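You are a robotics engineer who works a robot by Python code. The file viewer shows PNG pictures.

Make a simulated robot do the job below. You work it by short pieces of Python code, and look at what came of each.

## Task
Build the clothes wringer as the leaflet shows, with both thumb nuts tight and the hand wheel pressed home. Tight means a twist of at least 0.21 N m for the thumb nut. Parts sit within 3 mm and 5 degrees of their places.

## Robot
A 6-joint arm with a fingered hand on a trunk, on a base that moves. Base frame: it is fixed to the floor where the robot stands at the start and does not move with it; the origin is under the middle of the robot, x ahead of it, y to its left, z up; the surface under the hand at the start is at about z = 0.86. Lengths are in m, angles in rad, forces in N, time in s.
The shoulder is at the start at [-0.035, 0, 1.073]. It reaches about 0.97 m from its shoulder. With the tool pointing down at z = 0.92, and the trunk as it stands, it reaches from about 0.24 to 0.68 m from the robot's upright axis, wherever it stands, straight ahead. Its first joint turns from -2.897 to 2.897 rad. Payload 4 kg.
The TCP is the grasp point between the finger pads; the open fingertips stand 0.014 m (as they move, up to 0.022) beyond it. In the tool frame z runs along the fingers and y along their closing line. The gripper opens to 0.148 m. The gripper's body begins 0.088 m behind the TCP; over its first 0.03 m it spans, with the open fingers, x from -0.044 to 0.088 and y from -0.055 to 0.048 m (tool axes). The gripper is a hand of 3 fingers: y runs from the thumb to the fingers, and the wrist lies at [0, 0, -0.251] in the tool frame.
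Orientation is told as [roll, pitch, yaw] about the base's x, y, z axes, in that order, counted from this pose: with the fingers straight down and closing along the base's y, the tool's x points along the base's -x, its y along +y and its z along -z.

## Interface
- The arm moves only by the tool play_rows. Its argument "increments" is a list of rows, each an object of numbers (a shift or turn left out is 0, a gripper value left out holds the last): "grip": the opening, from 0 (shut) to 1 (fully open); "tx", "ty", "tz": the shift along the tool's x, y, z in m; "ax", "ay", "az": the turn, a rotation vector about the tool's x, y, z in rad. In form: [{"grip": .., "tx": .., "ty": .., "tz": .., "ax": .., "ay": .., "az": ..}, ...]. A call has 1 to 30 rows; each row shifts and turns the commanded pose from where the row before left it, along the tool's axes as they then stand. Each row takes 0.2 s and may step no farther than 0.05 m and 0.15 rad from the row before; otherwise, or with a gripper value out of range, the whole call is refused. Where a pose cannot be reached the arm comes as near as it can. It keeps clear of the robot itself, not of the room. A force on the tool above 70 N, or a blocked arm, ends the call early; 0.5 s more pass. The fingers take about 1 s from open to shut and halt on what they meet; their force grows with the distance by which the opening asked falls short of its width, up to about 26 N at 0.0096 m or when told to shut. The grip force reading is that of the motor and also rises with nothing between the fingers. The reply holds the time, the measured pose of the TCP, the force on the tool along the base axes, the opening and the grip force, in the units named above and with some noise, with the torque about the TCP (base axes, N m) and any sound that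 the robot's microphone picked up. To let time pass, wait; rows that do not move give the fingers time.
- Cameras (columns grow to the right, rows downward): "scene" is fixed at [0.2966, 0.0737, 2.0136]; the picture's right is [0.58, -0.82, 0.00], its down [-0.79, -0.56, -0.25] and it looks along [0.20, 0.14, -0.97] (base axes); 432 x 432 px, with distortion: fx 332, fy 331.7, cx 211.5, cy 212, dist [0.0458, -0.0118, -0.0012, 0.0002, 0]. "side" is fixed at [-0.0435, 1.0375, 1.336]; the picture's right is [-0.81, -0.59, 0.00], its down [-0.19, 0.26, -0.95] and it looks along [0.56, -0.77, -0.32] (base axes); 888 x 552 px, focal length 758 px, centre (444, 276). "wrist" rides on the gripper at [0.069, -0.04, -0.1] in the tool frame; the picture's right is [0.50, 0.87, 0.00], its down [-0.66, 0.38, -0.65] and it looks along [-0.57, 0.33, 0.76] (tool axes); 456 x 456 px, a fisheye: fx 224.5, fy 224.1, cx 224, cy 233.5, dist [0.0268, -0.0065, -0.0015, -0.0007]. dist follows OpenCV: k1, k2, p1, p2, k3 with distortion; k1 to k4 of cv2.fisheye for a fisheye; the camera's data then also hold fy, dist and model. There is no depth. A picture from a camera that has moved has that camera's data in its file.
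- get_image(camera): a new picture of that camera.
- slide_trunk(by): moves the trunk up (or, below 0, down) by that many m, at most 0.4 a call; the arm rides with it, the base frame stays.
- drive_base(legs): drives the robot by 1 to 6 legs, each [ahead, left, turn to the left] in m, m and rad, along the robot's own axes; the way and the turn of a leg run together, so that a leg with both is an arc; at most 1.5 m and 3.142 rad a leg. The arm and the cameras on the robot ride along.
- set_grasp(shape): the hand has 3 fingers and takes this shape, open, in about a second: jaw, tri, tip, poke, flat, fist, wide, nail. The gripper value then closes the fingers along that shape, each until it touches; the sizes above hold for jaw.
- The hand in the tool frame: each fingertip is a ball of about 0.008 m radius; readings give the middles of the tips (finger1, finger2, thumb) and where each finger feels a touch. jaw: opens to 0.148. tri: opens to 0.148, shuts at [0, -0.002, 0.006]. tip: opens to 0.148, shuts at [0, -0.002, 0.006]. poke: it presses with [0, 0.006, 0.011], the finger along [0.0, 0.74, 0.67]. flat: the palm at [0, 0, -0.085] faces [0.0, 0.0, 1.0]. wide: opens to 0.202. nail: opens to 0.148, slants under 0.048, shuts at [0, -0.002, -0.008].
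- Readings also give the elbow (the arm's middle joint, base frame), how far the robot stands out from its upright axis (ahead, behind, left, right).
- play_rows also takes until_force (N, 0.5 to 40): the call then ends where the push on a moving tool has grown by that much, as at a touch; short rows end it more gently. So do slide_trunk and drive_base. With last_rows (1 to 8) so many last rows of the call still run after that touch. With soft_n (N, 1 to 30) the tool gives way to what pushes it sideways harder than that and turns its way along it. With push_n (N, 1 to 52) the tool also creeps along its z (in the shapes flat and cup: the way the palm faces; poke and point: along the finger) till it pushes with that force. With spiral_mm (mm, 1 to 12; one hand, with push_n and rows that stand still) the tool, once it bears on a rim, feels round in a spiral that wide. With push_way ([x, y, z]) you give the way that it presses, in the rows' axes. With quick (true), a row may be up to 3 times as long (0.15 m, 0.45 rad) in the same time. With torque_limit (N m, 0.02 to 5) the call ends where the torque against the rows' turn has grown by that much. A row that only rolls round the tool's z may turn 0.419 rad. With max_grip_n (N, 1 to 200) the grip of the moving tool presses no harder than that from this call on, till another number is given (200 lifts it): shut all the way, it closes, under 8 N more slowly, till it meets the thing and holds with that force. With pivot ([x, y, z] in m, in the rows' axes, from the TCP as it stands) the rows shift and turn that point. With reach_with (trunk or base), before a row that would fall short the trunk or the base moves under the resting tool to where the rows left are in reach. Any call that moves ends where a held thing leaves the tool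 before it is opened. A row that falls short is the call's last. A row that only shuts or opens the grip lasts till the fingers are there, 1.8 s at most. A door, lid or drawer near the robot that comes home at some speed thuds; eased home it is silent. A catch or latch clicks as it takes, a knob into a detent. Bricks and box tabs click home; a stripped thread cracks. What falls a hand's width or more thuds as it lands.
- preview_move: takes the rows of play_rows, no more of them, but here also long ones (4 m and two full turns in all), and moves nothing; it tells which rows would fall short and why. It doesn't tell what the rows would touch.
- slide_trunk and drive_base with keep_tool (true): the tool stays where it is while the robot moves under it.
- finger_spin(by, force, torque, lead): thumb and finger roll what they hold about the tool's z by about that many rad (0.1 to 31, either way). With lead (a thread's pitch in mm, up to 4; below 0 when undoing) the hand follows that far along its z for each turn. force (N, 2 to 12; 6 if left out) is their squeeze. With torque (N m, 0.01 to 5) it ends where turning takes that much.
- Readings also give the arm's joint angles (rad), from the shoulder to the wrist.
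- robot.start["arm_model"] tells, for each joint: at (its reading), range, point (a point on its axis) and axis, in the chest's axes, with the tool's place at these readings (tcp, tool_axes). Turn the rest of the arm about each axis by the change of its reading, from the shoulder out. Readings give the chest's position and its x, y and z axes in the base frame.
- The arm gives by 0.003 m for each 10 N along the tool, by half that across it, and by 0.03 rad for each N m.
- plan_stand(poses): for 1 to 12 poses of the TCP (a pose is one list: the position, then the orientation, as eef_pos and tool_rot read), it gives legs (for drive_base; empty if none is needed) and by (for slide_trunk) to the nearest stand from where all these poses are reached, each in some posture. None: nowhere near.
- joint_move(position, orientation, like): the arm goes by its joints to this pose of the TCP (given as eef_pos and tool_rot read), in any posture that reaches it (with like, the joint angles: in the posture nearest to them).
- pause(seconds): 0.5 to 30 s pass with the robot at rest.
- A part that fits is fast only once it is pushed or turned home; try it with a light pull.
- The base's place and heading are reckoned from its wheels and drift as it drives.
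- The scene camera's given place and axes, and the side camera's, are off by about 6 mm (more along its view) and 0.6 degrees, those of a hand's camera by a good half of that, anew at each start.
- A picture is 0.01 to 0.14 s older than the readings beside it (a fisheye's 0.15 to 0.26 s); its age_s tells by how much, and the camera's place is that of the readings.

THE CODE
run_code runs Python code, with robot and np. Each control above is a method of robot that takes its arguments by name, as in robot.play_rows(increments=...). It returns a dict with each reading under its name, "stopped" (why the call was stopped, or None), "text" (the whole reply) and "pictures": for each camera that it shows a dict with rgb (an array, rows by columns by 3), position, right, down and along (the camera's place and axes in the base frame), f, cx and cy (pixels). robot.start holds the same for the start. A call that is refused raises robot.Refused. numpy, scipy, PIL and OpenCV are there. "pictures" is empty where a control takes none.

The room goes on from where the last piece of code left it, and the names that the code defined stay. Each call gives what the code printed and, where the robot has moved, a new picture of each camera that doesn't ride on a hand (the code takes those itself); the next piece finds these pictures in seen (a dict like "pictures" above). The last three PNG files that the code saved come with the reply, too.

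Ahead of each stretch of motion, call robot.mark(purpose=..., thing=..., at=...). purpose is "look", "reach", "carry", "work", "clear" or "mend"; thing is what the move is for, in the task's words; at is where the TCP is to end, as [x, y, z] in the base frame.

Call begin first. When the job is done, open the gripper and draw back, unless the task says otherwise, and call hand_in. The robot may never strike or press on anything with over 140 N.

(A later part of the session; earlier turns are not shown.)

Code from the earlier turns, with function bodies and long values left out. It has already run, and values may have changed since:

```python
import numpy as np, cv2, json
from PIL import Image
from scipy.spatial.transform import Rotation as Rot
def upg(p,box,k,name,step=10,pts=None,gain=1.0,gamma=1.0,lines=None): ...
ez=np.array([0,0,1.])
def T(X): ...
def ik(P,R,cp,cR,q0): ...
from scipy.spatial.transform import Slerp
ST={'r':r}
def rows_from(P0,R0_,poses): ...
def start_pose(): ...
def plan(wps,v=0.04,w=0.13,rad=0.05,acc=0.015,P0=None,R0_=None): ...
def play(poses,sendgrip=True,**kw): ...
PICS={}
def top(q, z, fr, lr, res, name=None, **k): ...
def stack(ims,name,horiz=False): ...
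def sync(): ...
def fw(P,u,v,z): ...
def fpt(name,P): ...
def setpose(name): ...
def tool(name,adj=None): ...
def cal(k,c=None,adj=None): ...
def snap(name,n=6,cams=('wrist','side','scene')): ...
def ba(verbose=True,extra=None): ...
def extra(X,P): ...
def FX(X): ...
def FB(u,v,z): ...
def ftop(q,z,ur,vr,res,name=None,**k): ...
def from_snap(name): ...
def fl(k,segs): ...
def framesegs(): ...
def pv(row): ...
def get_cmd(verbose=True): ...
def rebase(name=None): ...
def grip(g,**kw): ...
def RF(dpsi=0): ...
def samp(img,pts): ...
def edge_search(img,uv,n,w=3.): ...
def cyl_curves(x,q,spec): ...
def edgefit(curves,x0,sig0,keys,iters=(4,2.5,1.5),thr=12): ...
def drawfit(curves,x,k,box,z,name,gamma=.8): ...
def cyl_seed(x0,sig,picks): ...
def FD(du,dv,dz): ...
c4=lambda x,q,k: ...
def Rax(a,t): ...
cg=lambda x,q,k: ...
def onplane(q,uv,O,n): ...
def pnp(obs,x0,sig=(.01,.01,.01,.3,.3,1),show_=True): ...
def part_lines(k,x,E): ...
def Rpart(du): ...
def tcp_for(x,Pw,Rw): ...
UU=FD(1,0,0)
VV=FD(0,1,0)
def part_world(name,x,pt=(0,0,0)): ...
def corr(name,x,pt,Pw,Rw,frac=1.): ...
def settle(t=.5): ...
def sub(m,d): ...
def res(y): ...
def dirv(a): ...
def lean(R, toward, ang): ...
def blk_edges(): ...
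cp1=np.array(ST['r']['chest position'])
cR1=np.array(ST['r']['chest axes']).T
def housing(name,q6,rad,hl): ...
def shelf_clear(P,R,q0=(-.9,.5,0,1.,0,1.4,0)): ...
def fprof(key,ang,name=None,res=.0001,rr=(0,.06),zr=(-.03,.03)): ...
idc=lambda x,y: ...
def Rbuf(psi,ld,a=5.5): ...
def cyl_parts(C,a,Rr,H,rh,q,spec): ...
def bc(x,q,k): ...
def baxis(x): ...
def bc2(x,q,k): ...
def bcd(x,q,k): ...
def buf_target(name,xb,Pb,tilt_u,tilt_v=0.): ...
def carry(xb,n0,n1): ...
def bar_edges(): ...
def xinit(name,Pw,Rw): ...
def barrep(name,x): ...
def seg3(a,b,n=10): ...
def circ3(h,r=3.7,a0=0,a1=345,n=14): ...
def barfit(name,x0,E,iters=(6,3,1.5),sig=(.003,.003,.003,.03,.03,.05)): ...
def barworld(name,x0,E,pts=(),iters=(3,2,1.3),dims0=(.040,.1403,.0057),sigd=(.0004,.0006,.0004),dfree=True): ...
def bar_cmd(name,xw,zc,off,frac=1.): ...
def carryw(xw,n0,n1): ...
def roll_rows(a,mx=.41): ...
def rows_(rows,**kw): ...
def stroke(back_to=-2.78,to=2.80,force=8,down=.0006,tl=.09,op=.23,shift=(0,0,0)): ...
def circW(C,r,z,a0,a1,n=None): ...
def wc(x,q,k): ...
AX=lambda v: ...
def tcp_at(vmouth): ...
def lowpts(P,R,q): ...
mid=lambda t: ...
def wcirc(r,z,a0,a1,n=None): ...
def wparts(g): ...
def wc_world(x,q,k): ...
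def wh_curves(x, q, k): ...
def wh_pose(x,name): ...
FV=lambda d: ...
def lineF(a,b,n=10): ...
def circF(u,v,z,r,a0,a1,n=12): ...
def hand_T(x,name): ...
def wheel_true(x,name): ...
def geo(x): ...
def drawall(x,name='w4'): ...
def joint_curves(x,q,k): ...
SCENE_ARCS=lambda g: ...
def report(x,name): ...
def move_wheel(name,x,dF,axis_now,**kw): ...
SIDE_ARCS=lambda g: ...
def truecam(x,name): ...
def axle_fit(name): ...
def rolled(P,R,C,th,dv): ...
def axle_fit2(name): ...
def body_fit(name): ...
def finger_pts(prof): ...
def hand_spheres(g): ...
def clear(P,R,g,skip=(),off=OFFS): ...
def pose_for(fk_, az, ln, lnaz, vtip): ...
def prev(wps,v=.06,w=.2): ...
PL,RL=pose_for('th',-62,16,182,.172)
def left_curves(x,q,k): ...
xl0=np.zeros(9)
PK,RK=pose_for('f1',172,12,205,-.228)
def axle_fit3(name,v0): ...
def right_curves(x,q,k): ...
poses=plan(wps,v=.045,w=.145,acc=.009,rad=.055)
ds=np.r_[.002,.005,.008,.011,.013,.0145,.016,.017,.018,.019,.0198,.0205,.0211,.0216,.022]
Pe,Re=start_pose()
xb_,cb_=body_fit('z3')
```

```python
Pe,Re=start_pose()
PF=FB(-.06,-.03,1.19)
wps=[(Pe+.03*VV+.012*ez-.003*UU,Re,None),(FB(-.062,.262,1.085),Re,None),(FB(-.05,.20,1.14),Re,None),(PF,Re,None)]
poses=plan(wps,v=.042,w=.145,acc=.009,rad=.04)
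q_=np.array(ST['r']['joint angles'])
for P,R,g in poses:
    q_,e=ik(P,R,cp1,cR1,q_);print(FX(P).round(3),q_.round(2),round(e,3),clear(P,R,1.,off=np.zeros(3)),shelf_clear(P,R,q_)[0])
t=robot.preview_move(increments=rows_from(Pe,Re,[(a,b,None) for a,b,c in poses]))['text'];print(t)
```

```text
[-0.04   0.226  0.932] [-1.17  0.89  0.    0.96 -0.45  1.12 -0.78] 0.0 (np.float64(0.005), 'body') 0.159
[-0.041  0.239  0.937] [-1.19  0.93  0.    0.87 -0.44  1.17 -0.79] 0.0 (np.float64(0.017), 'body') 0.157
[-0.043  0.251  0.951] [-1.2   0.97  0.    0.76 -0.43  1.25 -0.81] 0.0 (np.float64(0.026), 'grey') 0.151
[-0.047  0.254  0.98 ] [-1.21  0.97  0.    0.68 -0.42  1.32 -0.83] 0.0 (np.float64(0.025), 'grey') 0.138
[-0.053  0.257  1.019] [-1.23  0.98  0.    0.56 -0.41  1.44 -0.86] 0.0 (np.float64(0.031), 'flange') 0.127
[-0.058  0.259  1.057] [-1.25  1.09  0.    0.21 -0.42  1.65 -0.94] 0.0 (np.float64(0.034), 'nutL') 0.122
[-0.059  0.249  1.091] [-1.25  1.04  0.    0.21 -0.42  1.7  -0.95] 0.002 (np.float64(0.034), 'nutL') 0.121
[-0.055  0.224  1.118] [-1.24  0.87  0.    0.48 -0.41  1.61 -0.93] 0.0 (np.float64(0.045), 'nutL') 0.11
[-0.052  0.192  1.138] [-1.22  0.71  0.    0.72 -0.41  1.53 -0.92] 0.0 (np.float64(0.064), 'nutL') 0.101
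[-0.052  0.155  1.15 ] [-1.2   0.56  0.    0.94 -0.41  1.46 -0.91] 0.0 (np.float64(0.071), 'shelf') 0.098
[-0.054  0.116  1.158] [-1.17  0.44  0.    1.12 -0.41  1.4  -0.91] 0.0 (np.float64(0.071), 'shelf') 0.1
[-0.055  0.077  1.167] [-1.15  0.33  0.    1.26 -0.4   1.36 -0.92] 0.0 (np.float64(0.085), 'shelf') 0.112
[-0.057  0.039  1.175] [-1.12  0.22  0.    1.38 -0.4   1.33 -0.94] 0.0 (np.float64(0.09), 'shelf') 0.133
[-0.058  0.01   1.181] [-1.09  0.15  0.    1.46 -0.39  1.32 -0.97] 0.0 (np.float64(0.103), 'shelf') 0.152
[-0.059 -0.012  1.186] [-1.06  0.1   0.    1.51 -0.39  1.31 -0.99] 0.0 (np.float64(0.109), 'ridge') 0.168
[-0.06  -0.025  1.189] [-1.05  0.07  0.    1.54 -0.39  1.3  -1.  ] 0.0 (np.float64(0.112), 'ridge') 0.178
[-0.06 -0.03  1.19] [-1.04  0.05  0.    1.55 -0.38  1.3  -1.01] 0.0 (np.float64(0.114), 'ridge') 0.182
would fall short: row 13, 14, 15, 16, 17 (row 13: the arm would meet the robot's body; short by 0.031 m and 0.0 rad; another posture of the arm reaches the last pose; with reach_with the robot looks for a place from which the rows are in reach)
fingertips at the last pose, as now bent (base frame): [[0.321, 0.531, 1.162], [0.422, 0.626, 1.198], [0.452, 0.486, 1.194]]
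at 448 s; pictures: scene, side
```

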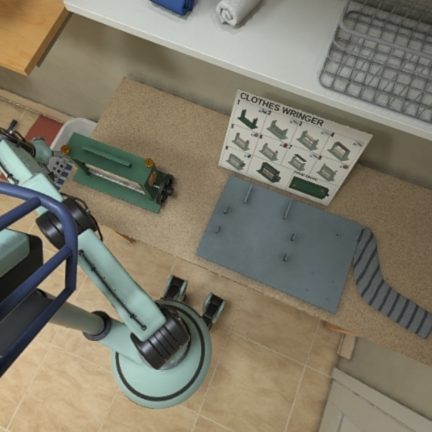

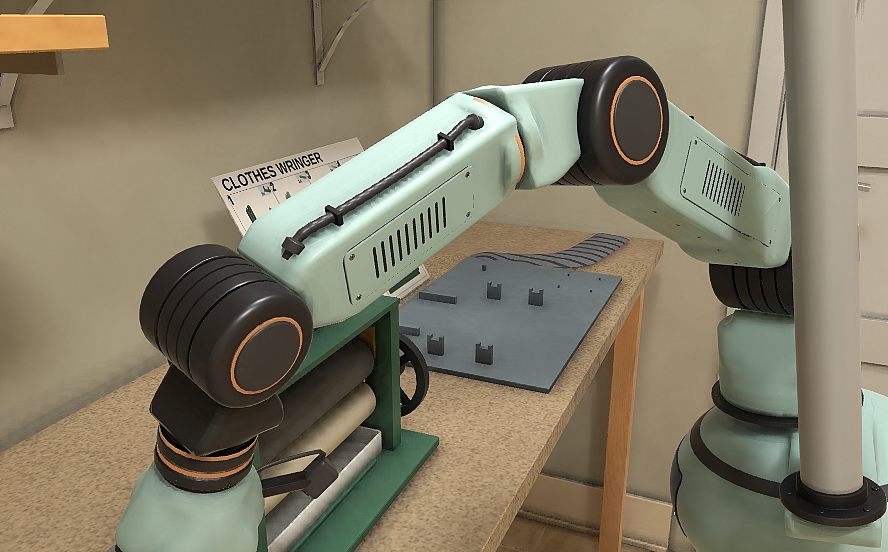

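```python
PF=FB(-.005,-.04,1.175);RF_=Slerp([0,1],Rot.from_matrix([Re,RK]))(.7).as_matrix()
wps=[(Pe+.028*VV+.012*ez-.003*UU,Re,None),(FB(-.06,.252,1.085),Re,None),(FB(-.043,.185,1.138),Re,None),(PF,RF_,None)]
poses=plan(wps,v=.042,w=.145,acc=.009,rad=.04)
q_=np.array(ST['r']['joint angles']);cl=[]
for P,R,g in poses:
    q_,e=ik(P,R,cp1,cR1,q_);cl.append(clear(P,R,1.,off=np.zeros(3))[0]);print(FX(P).round(3),q_.round(2),round(e,3),cl[-1],shelf_clear(P,R,q_)[0])
t=robot.preview_move(increments=rows_from(Pe,Re,[(a,b,None) for a,b,c in poses]))['text'];print(t)
if t.startswith('every row') and min(cl[2:])>.018:
    robot.mark(purpose='clear',thing='clothes wringer',at=[float(x) for x in PF])
    r=play(poses,sendgrip=False)
    snap('end',n=10)
    x_,c_=axle_fit3('end',0.);x_,c_=axle_fit3('end',x_[0]);body_fit('end')
    upg(PICS['end','side'],(140,260,470,552),3,'a.png',step=20,gamma=.8)
    Image.fromarray(PICS['end','wrist']['rgb']).resize((912,912),Image.BICUBIC).save('b.png')
    drawfit(c_,x_,('end','side'),(160,430,270,552),8,'c.png',gamma=.7)
```

```text
[-0.04   0.226  0.932] [-1.17  0.89  0.    0.96 -0.45  1.12 -0.78] 0.0 0.004 0.159
[-0.041  0.239  0.937] [-1.19  0.93  0.    0.87 -0.44  1.17 -0.79] 0.0 0.017 0.157
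[-0.043  0.249  0.952] [-1.2   0.96  0.    0.77 -0.43  1.24 -0.81] 0.0 0.024 0.15
[-0.047  0.25   0.982] [-1.21  0.95  0.    0.72 -0.42  1.31 -0.82] 0.0 0.02 0.137
[-0.052  0.251  1.02 ] [-1.23  0.94  0.    0.63 -0.42  1.41 -0.85] 0.0 0.025 0.126
[-0.056  0.251  1.058] [-1.24  0.96  0.    0.48 -0.41  1.53 -0.89] 0.0 0.026 0.121
[-0.056  0.239  1.091] [-1.24  0.92  0.    0.46 -0.41  1.59 -0.91] 0.0 0.026 0.118
[-0.05   0.212  1.117] [-1.22  0.79  0.    0.62 -0.41  1.54 -0.91] 0.0 0.043 0.106
[-0.043  0.179  1.135] [-1.2   0.67  0.    0.79 -0.4   1.49 -0.92] 0.0 0.06 0.093
[-0.036  0.143  1.145] [-1.16  0.54  0.    0.97 -0.39  1.42 -0.92] 0.0 0.056 0.081
[-0.029  0.105  1.151] [-1.11  0.44  0.    1.12 -0.36  1.37 -0.94] 0.0 0.053 0.078
[-0.023  0.066  1.158] [-1.06  0.34  0.    1.24 -0.34  1.32 -0.97] 0.0 0.063 0.088
[-0.017  0.029  1.164] [-1.    0.26  0.    1.33 -0.31  1.29 -1.02] 0.0 0.08 0.109
[-0.012 -0.001  1.169] [-0.95  0.2   0.    1.39 -0.29  1.27 -1.06] 0.0 0.086 0.131
[-0.008 -0.022  1.172] [-0.91  0.16  0.    1.43 -0.27  1.26 -1.09] 0.0 0.09 0.148
[-0.006 -0.035  1.174] [-0.88  0.13  0.    1.45 -0.26  1.26 -1.12] 0.0 0.093 0.16
[-0.005 -0.04   1.175] [-0.87  0.12  0.    1.46 -0.25  1.26 -1.13] 0.0 0.093 0.164
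every row is in reach
fingertips at the last pose, as now bent (base frame): [[0.374, 0.541, 1.152], [0.484, 0.627, 1.185], [0.504, 0.486, 1.172]]
t 452.1 stopped None TCP(flz) [0.5643 0.4377 1.1744] rot [ -1.78 -12.83  25.34] F(flz) [-0.5 -0.2 -0.6] M [-0.011  0.043  0.   ]
   opening: 0.1477 | grasp_force: 0.0 | fingertips: [[0.0719, 0.0408, 0.0059], [-0.0702, 0.0421, 0.0054], [-0.0001, -0.0828, 0.006]] | joint angles: [-0.876, 0.131, 0.0, 1.459, -0.257, 1.253, -1.127] | joints allow a turn about the tool's z of: [4.014, -1.745] | trunk [-0.225, 0.092]
end pose [0.5638 0.4383 1.175 ] [ -1.79 -12.89  25.33]
end fit [ 0.8 -0.5 -0.6  0.6] sd [0.2 0.2 0.2 0.2] med 0.3
end fit [ 0.8 -0.5 -0.6  0.6] sd [0.2 0.2 0.2 0.2] med 0.3
end body fit [0.2 1. ] sd [0.3 0.6] med 0.23
at 452 s; pictures: scene, side, a.png, b.png, c.png
```

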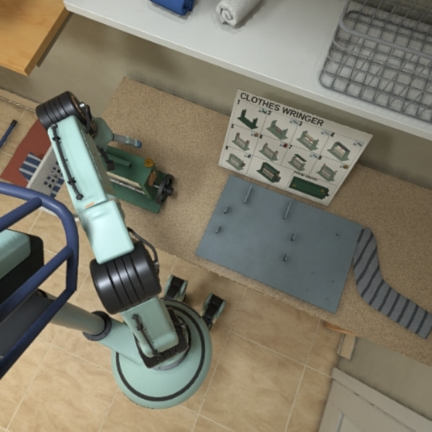

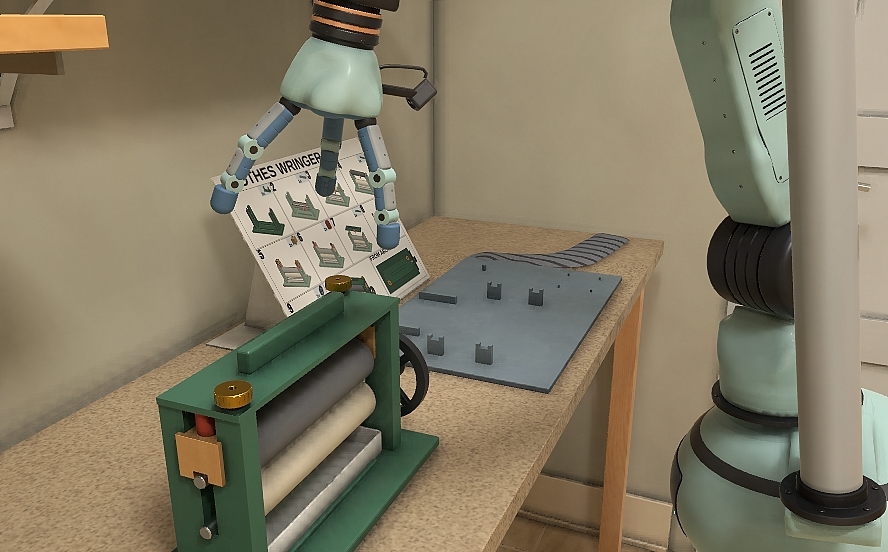

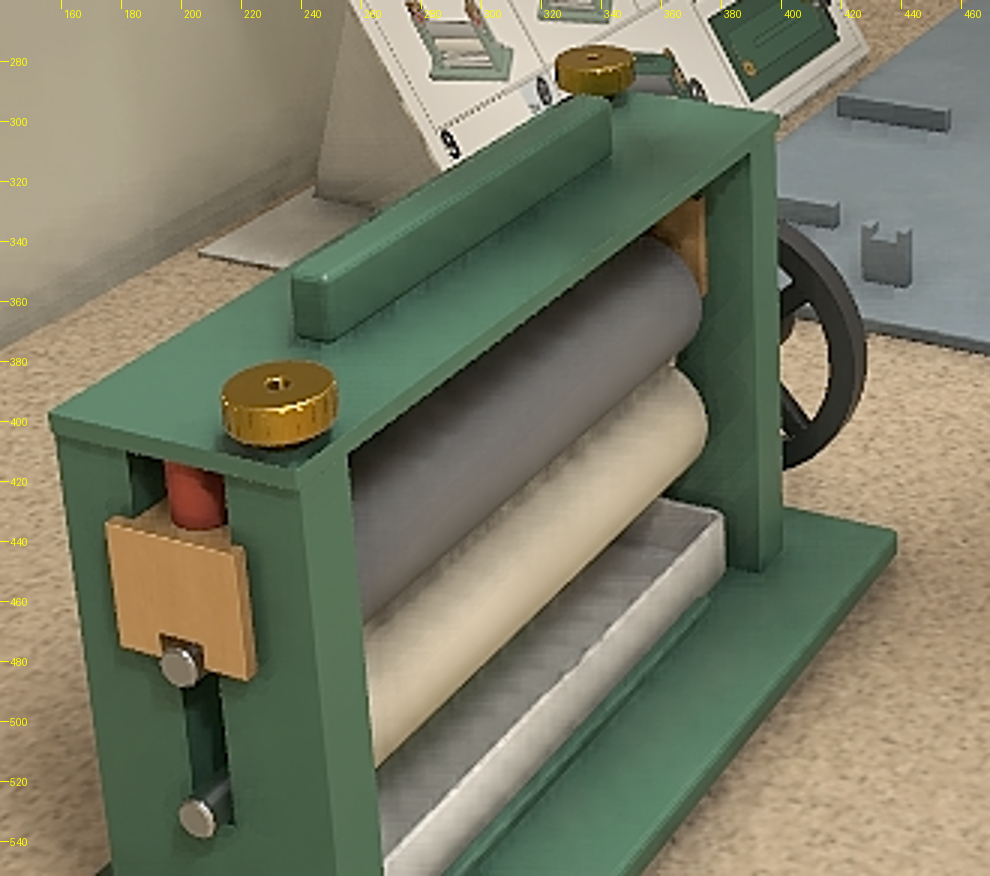

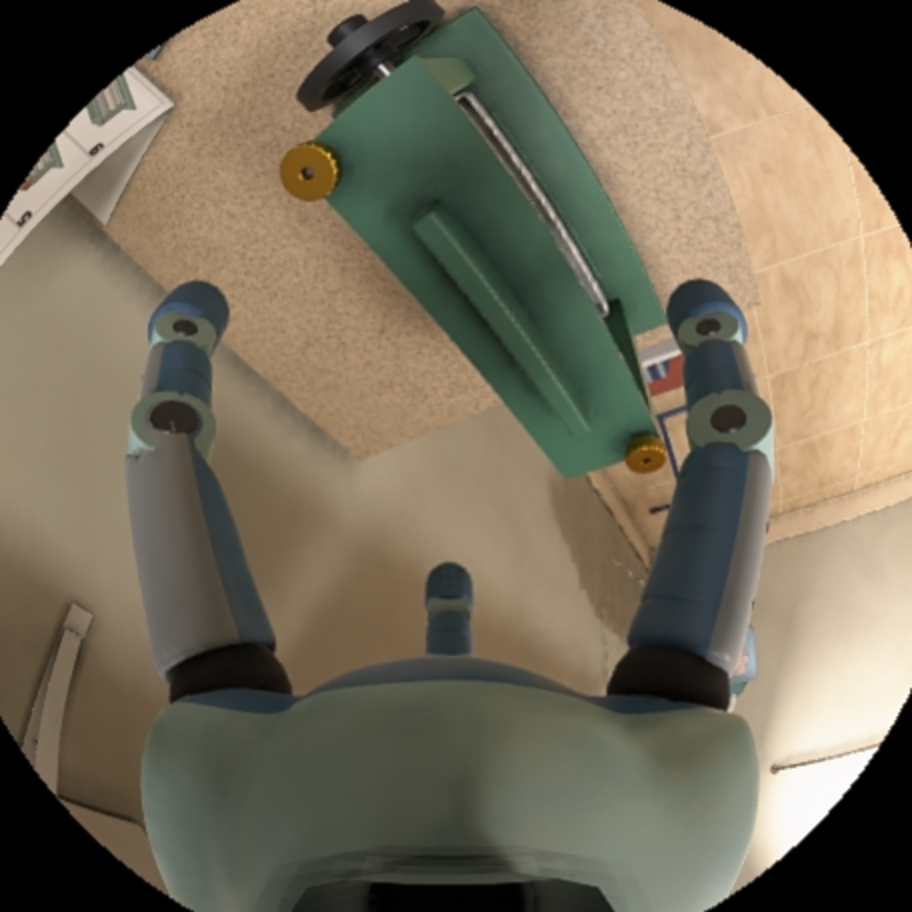

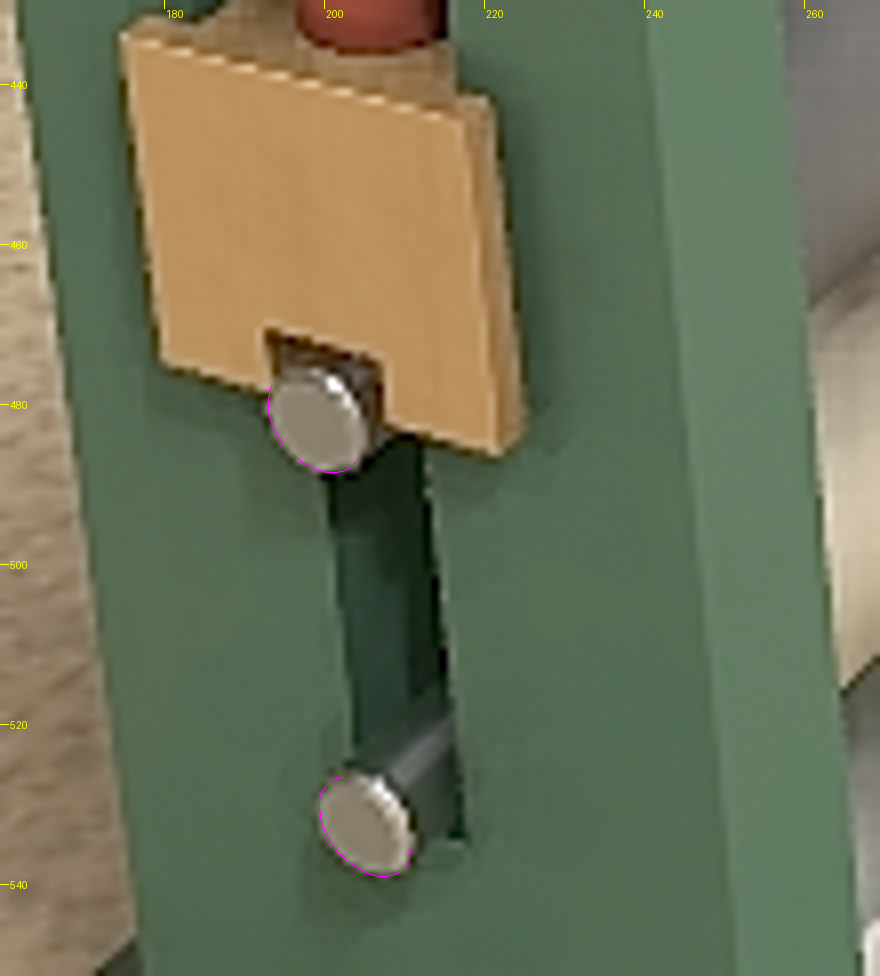

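```python
print(robot.get_image(camera='side')['text'][:600])
def wheel_side(name,v0):
    def c_(x,q,k):
        Q=Rot.from_rotvec(UU*x[2]+ez*x[3]).as_matrix();C=FB(x[1],-.1605+x[0],.9324+x[4]);o=q['right']*.0009
        def cc(dv,r,a0,a1,n):
            a=np.radians(np.linspace(a0,a1,n))[:,None];return C+o+(-dv*VV+r*(np.cos(a)*UU+np.sin(a)*ez))@Q.T
        return [cc(.0188,.0561,125,200,14),cc(.0066,.0561,125,190,12),cc(.0066,.0561,215,238,6),cc(.0066,.0451,165,205,8)]
    print(name,end=' ');return edgefit(c_,[v0,0,0,0,0],[.004,.001,.03,.01,.0005],[(name,'side')],iters=(2,1.5,1.2),thr=6),c_
for n,v in (('w20',.0026),('x1',.0026),('x3',-.0025),('y1',-.0025),('z1',.003),('end',.0008)):
    x_,c_=wheel_side(n,v);print('     wheel minus roller (mm)',round((x_[0]-v)*1000,1))
drawfit(c_,x_,('end','side'),(380,320,450,425),9,'a.png',gamma=.7)
ftop(('end','wrist'),.9324,(-.09,.09),(-.26,-.10),.0002,gamma=.7).save('b.png')
a=PICS['s0','scene']['rgb'];b=PICS['end','scene']['rgb'];Image.fromarray(np.hstack([a,b])).resize((1500,750),Image.BICUBIC).save('c.png')
```

```text
taken
w20 fit [ 0.9  1.4 -7.   1.6  0.2] sd [ 1.1  0.5 11.9  9.1  0.5] med 0.15
     wheel minus roller (mm) -1.7
x1 fit [ 1.   1.4 -8.2  3.4  0.2] sd [ 1.1  0.5 11.9  9.5  0.5] med 0.13
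     wheel minus roller (mm) -1.6
x3 fit [-4.1  1.  -9.5  2.3  0.2] sd [ 1.   0.5 12.   9.2  0.5] med 0.15
     wheel minus roller (mm) -1.6
y1 fit [-3.9  1.  -8.9  3.7  0.1] sd [ 1.   0.5 12.1  9.6  0.5] med 0.2
     wheel minus roller (mm) -1.4
z1 fit [ 1.3  0.4 -9.4  3.4  0.1] sd [ 1.   0.4 11.9  9.5  0.5] med 0.16
     wheel minus roller (mm) -1.7
end fit [-1.2  0.4 -8.5  3.3  0.1] sd [ 1.   0.4 12.   9.4  0.5] med 0.18
     wheel minus roller (mm) -2.0
at 452 s; pictures: a.png, b.png, c.png
```

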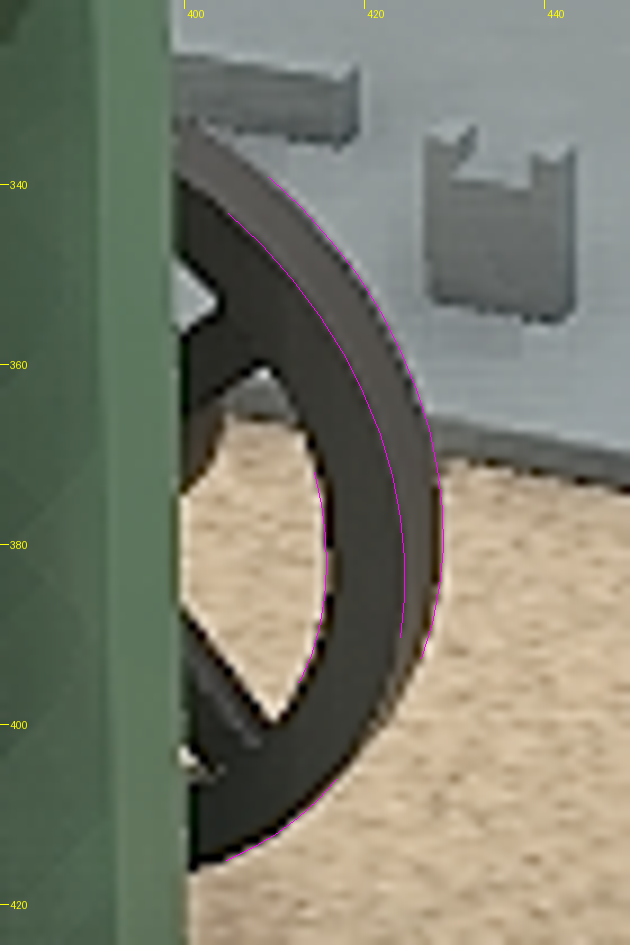

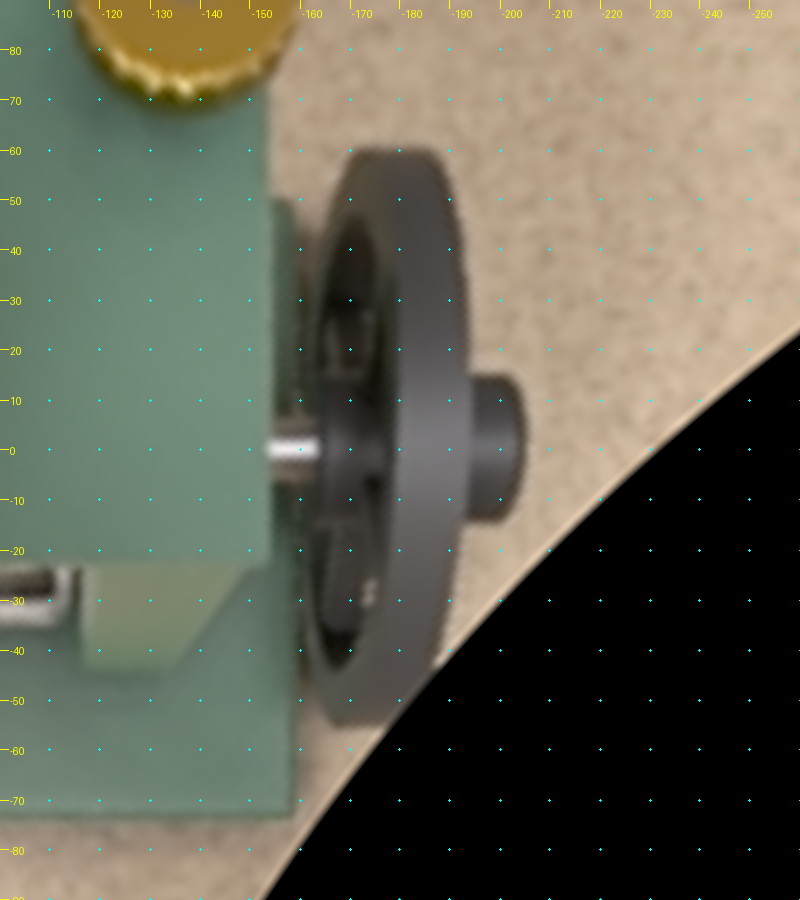

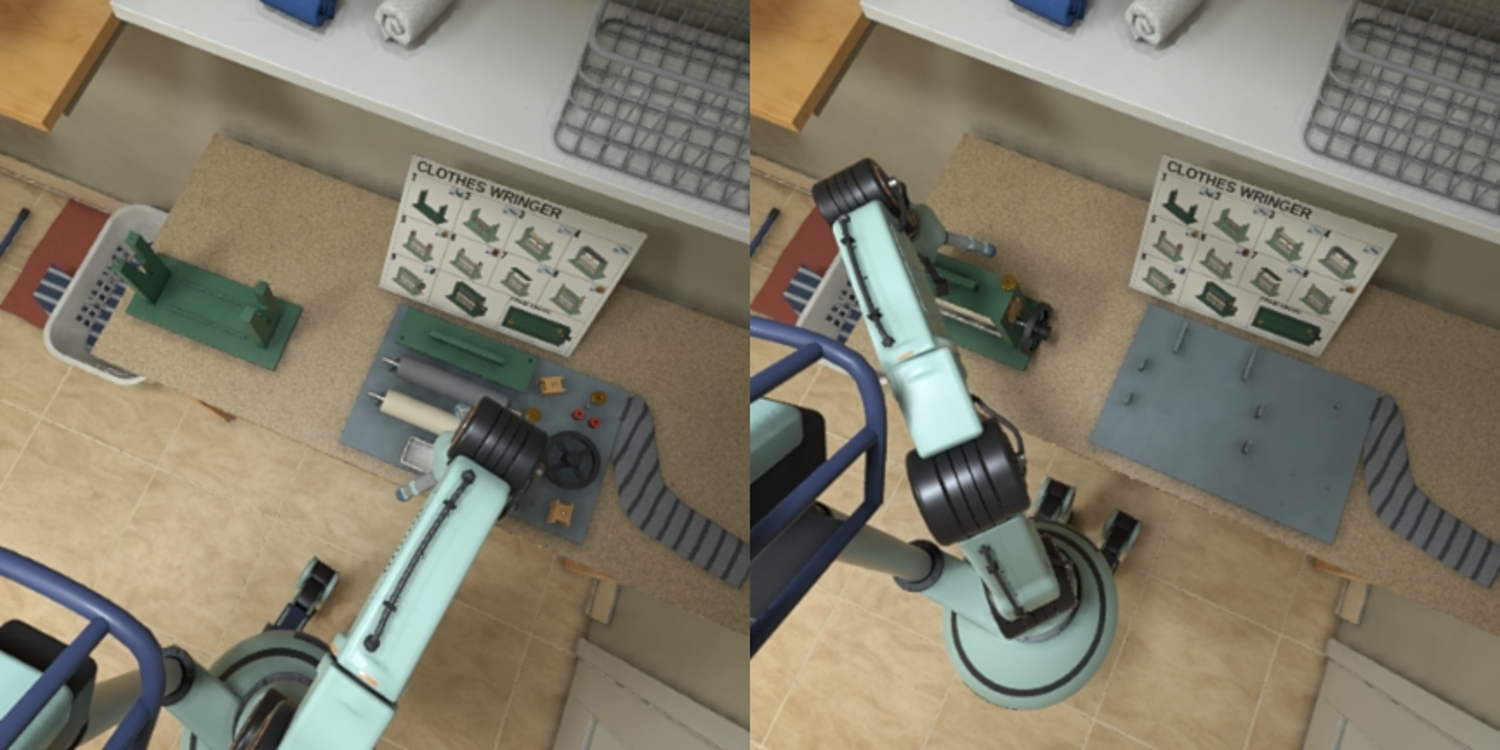

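Request:
hand_in()

```text
Handed in.
```

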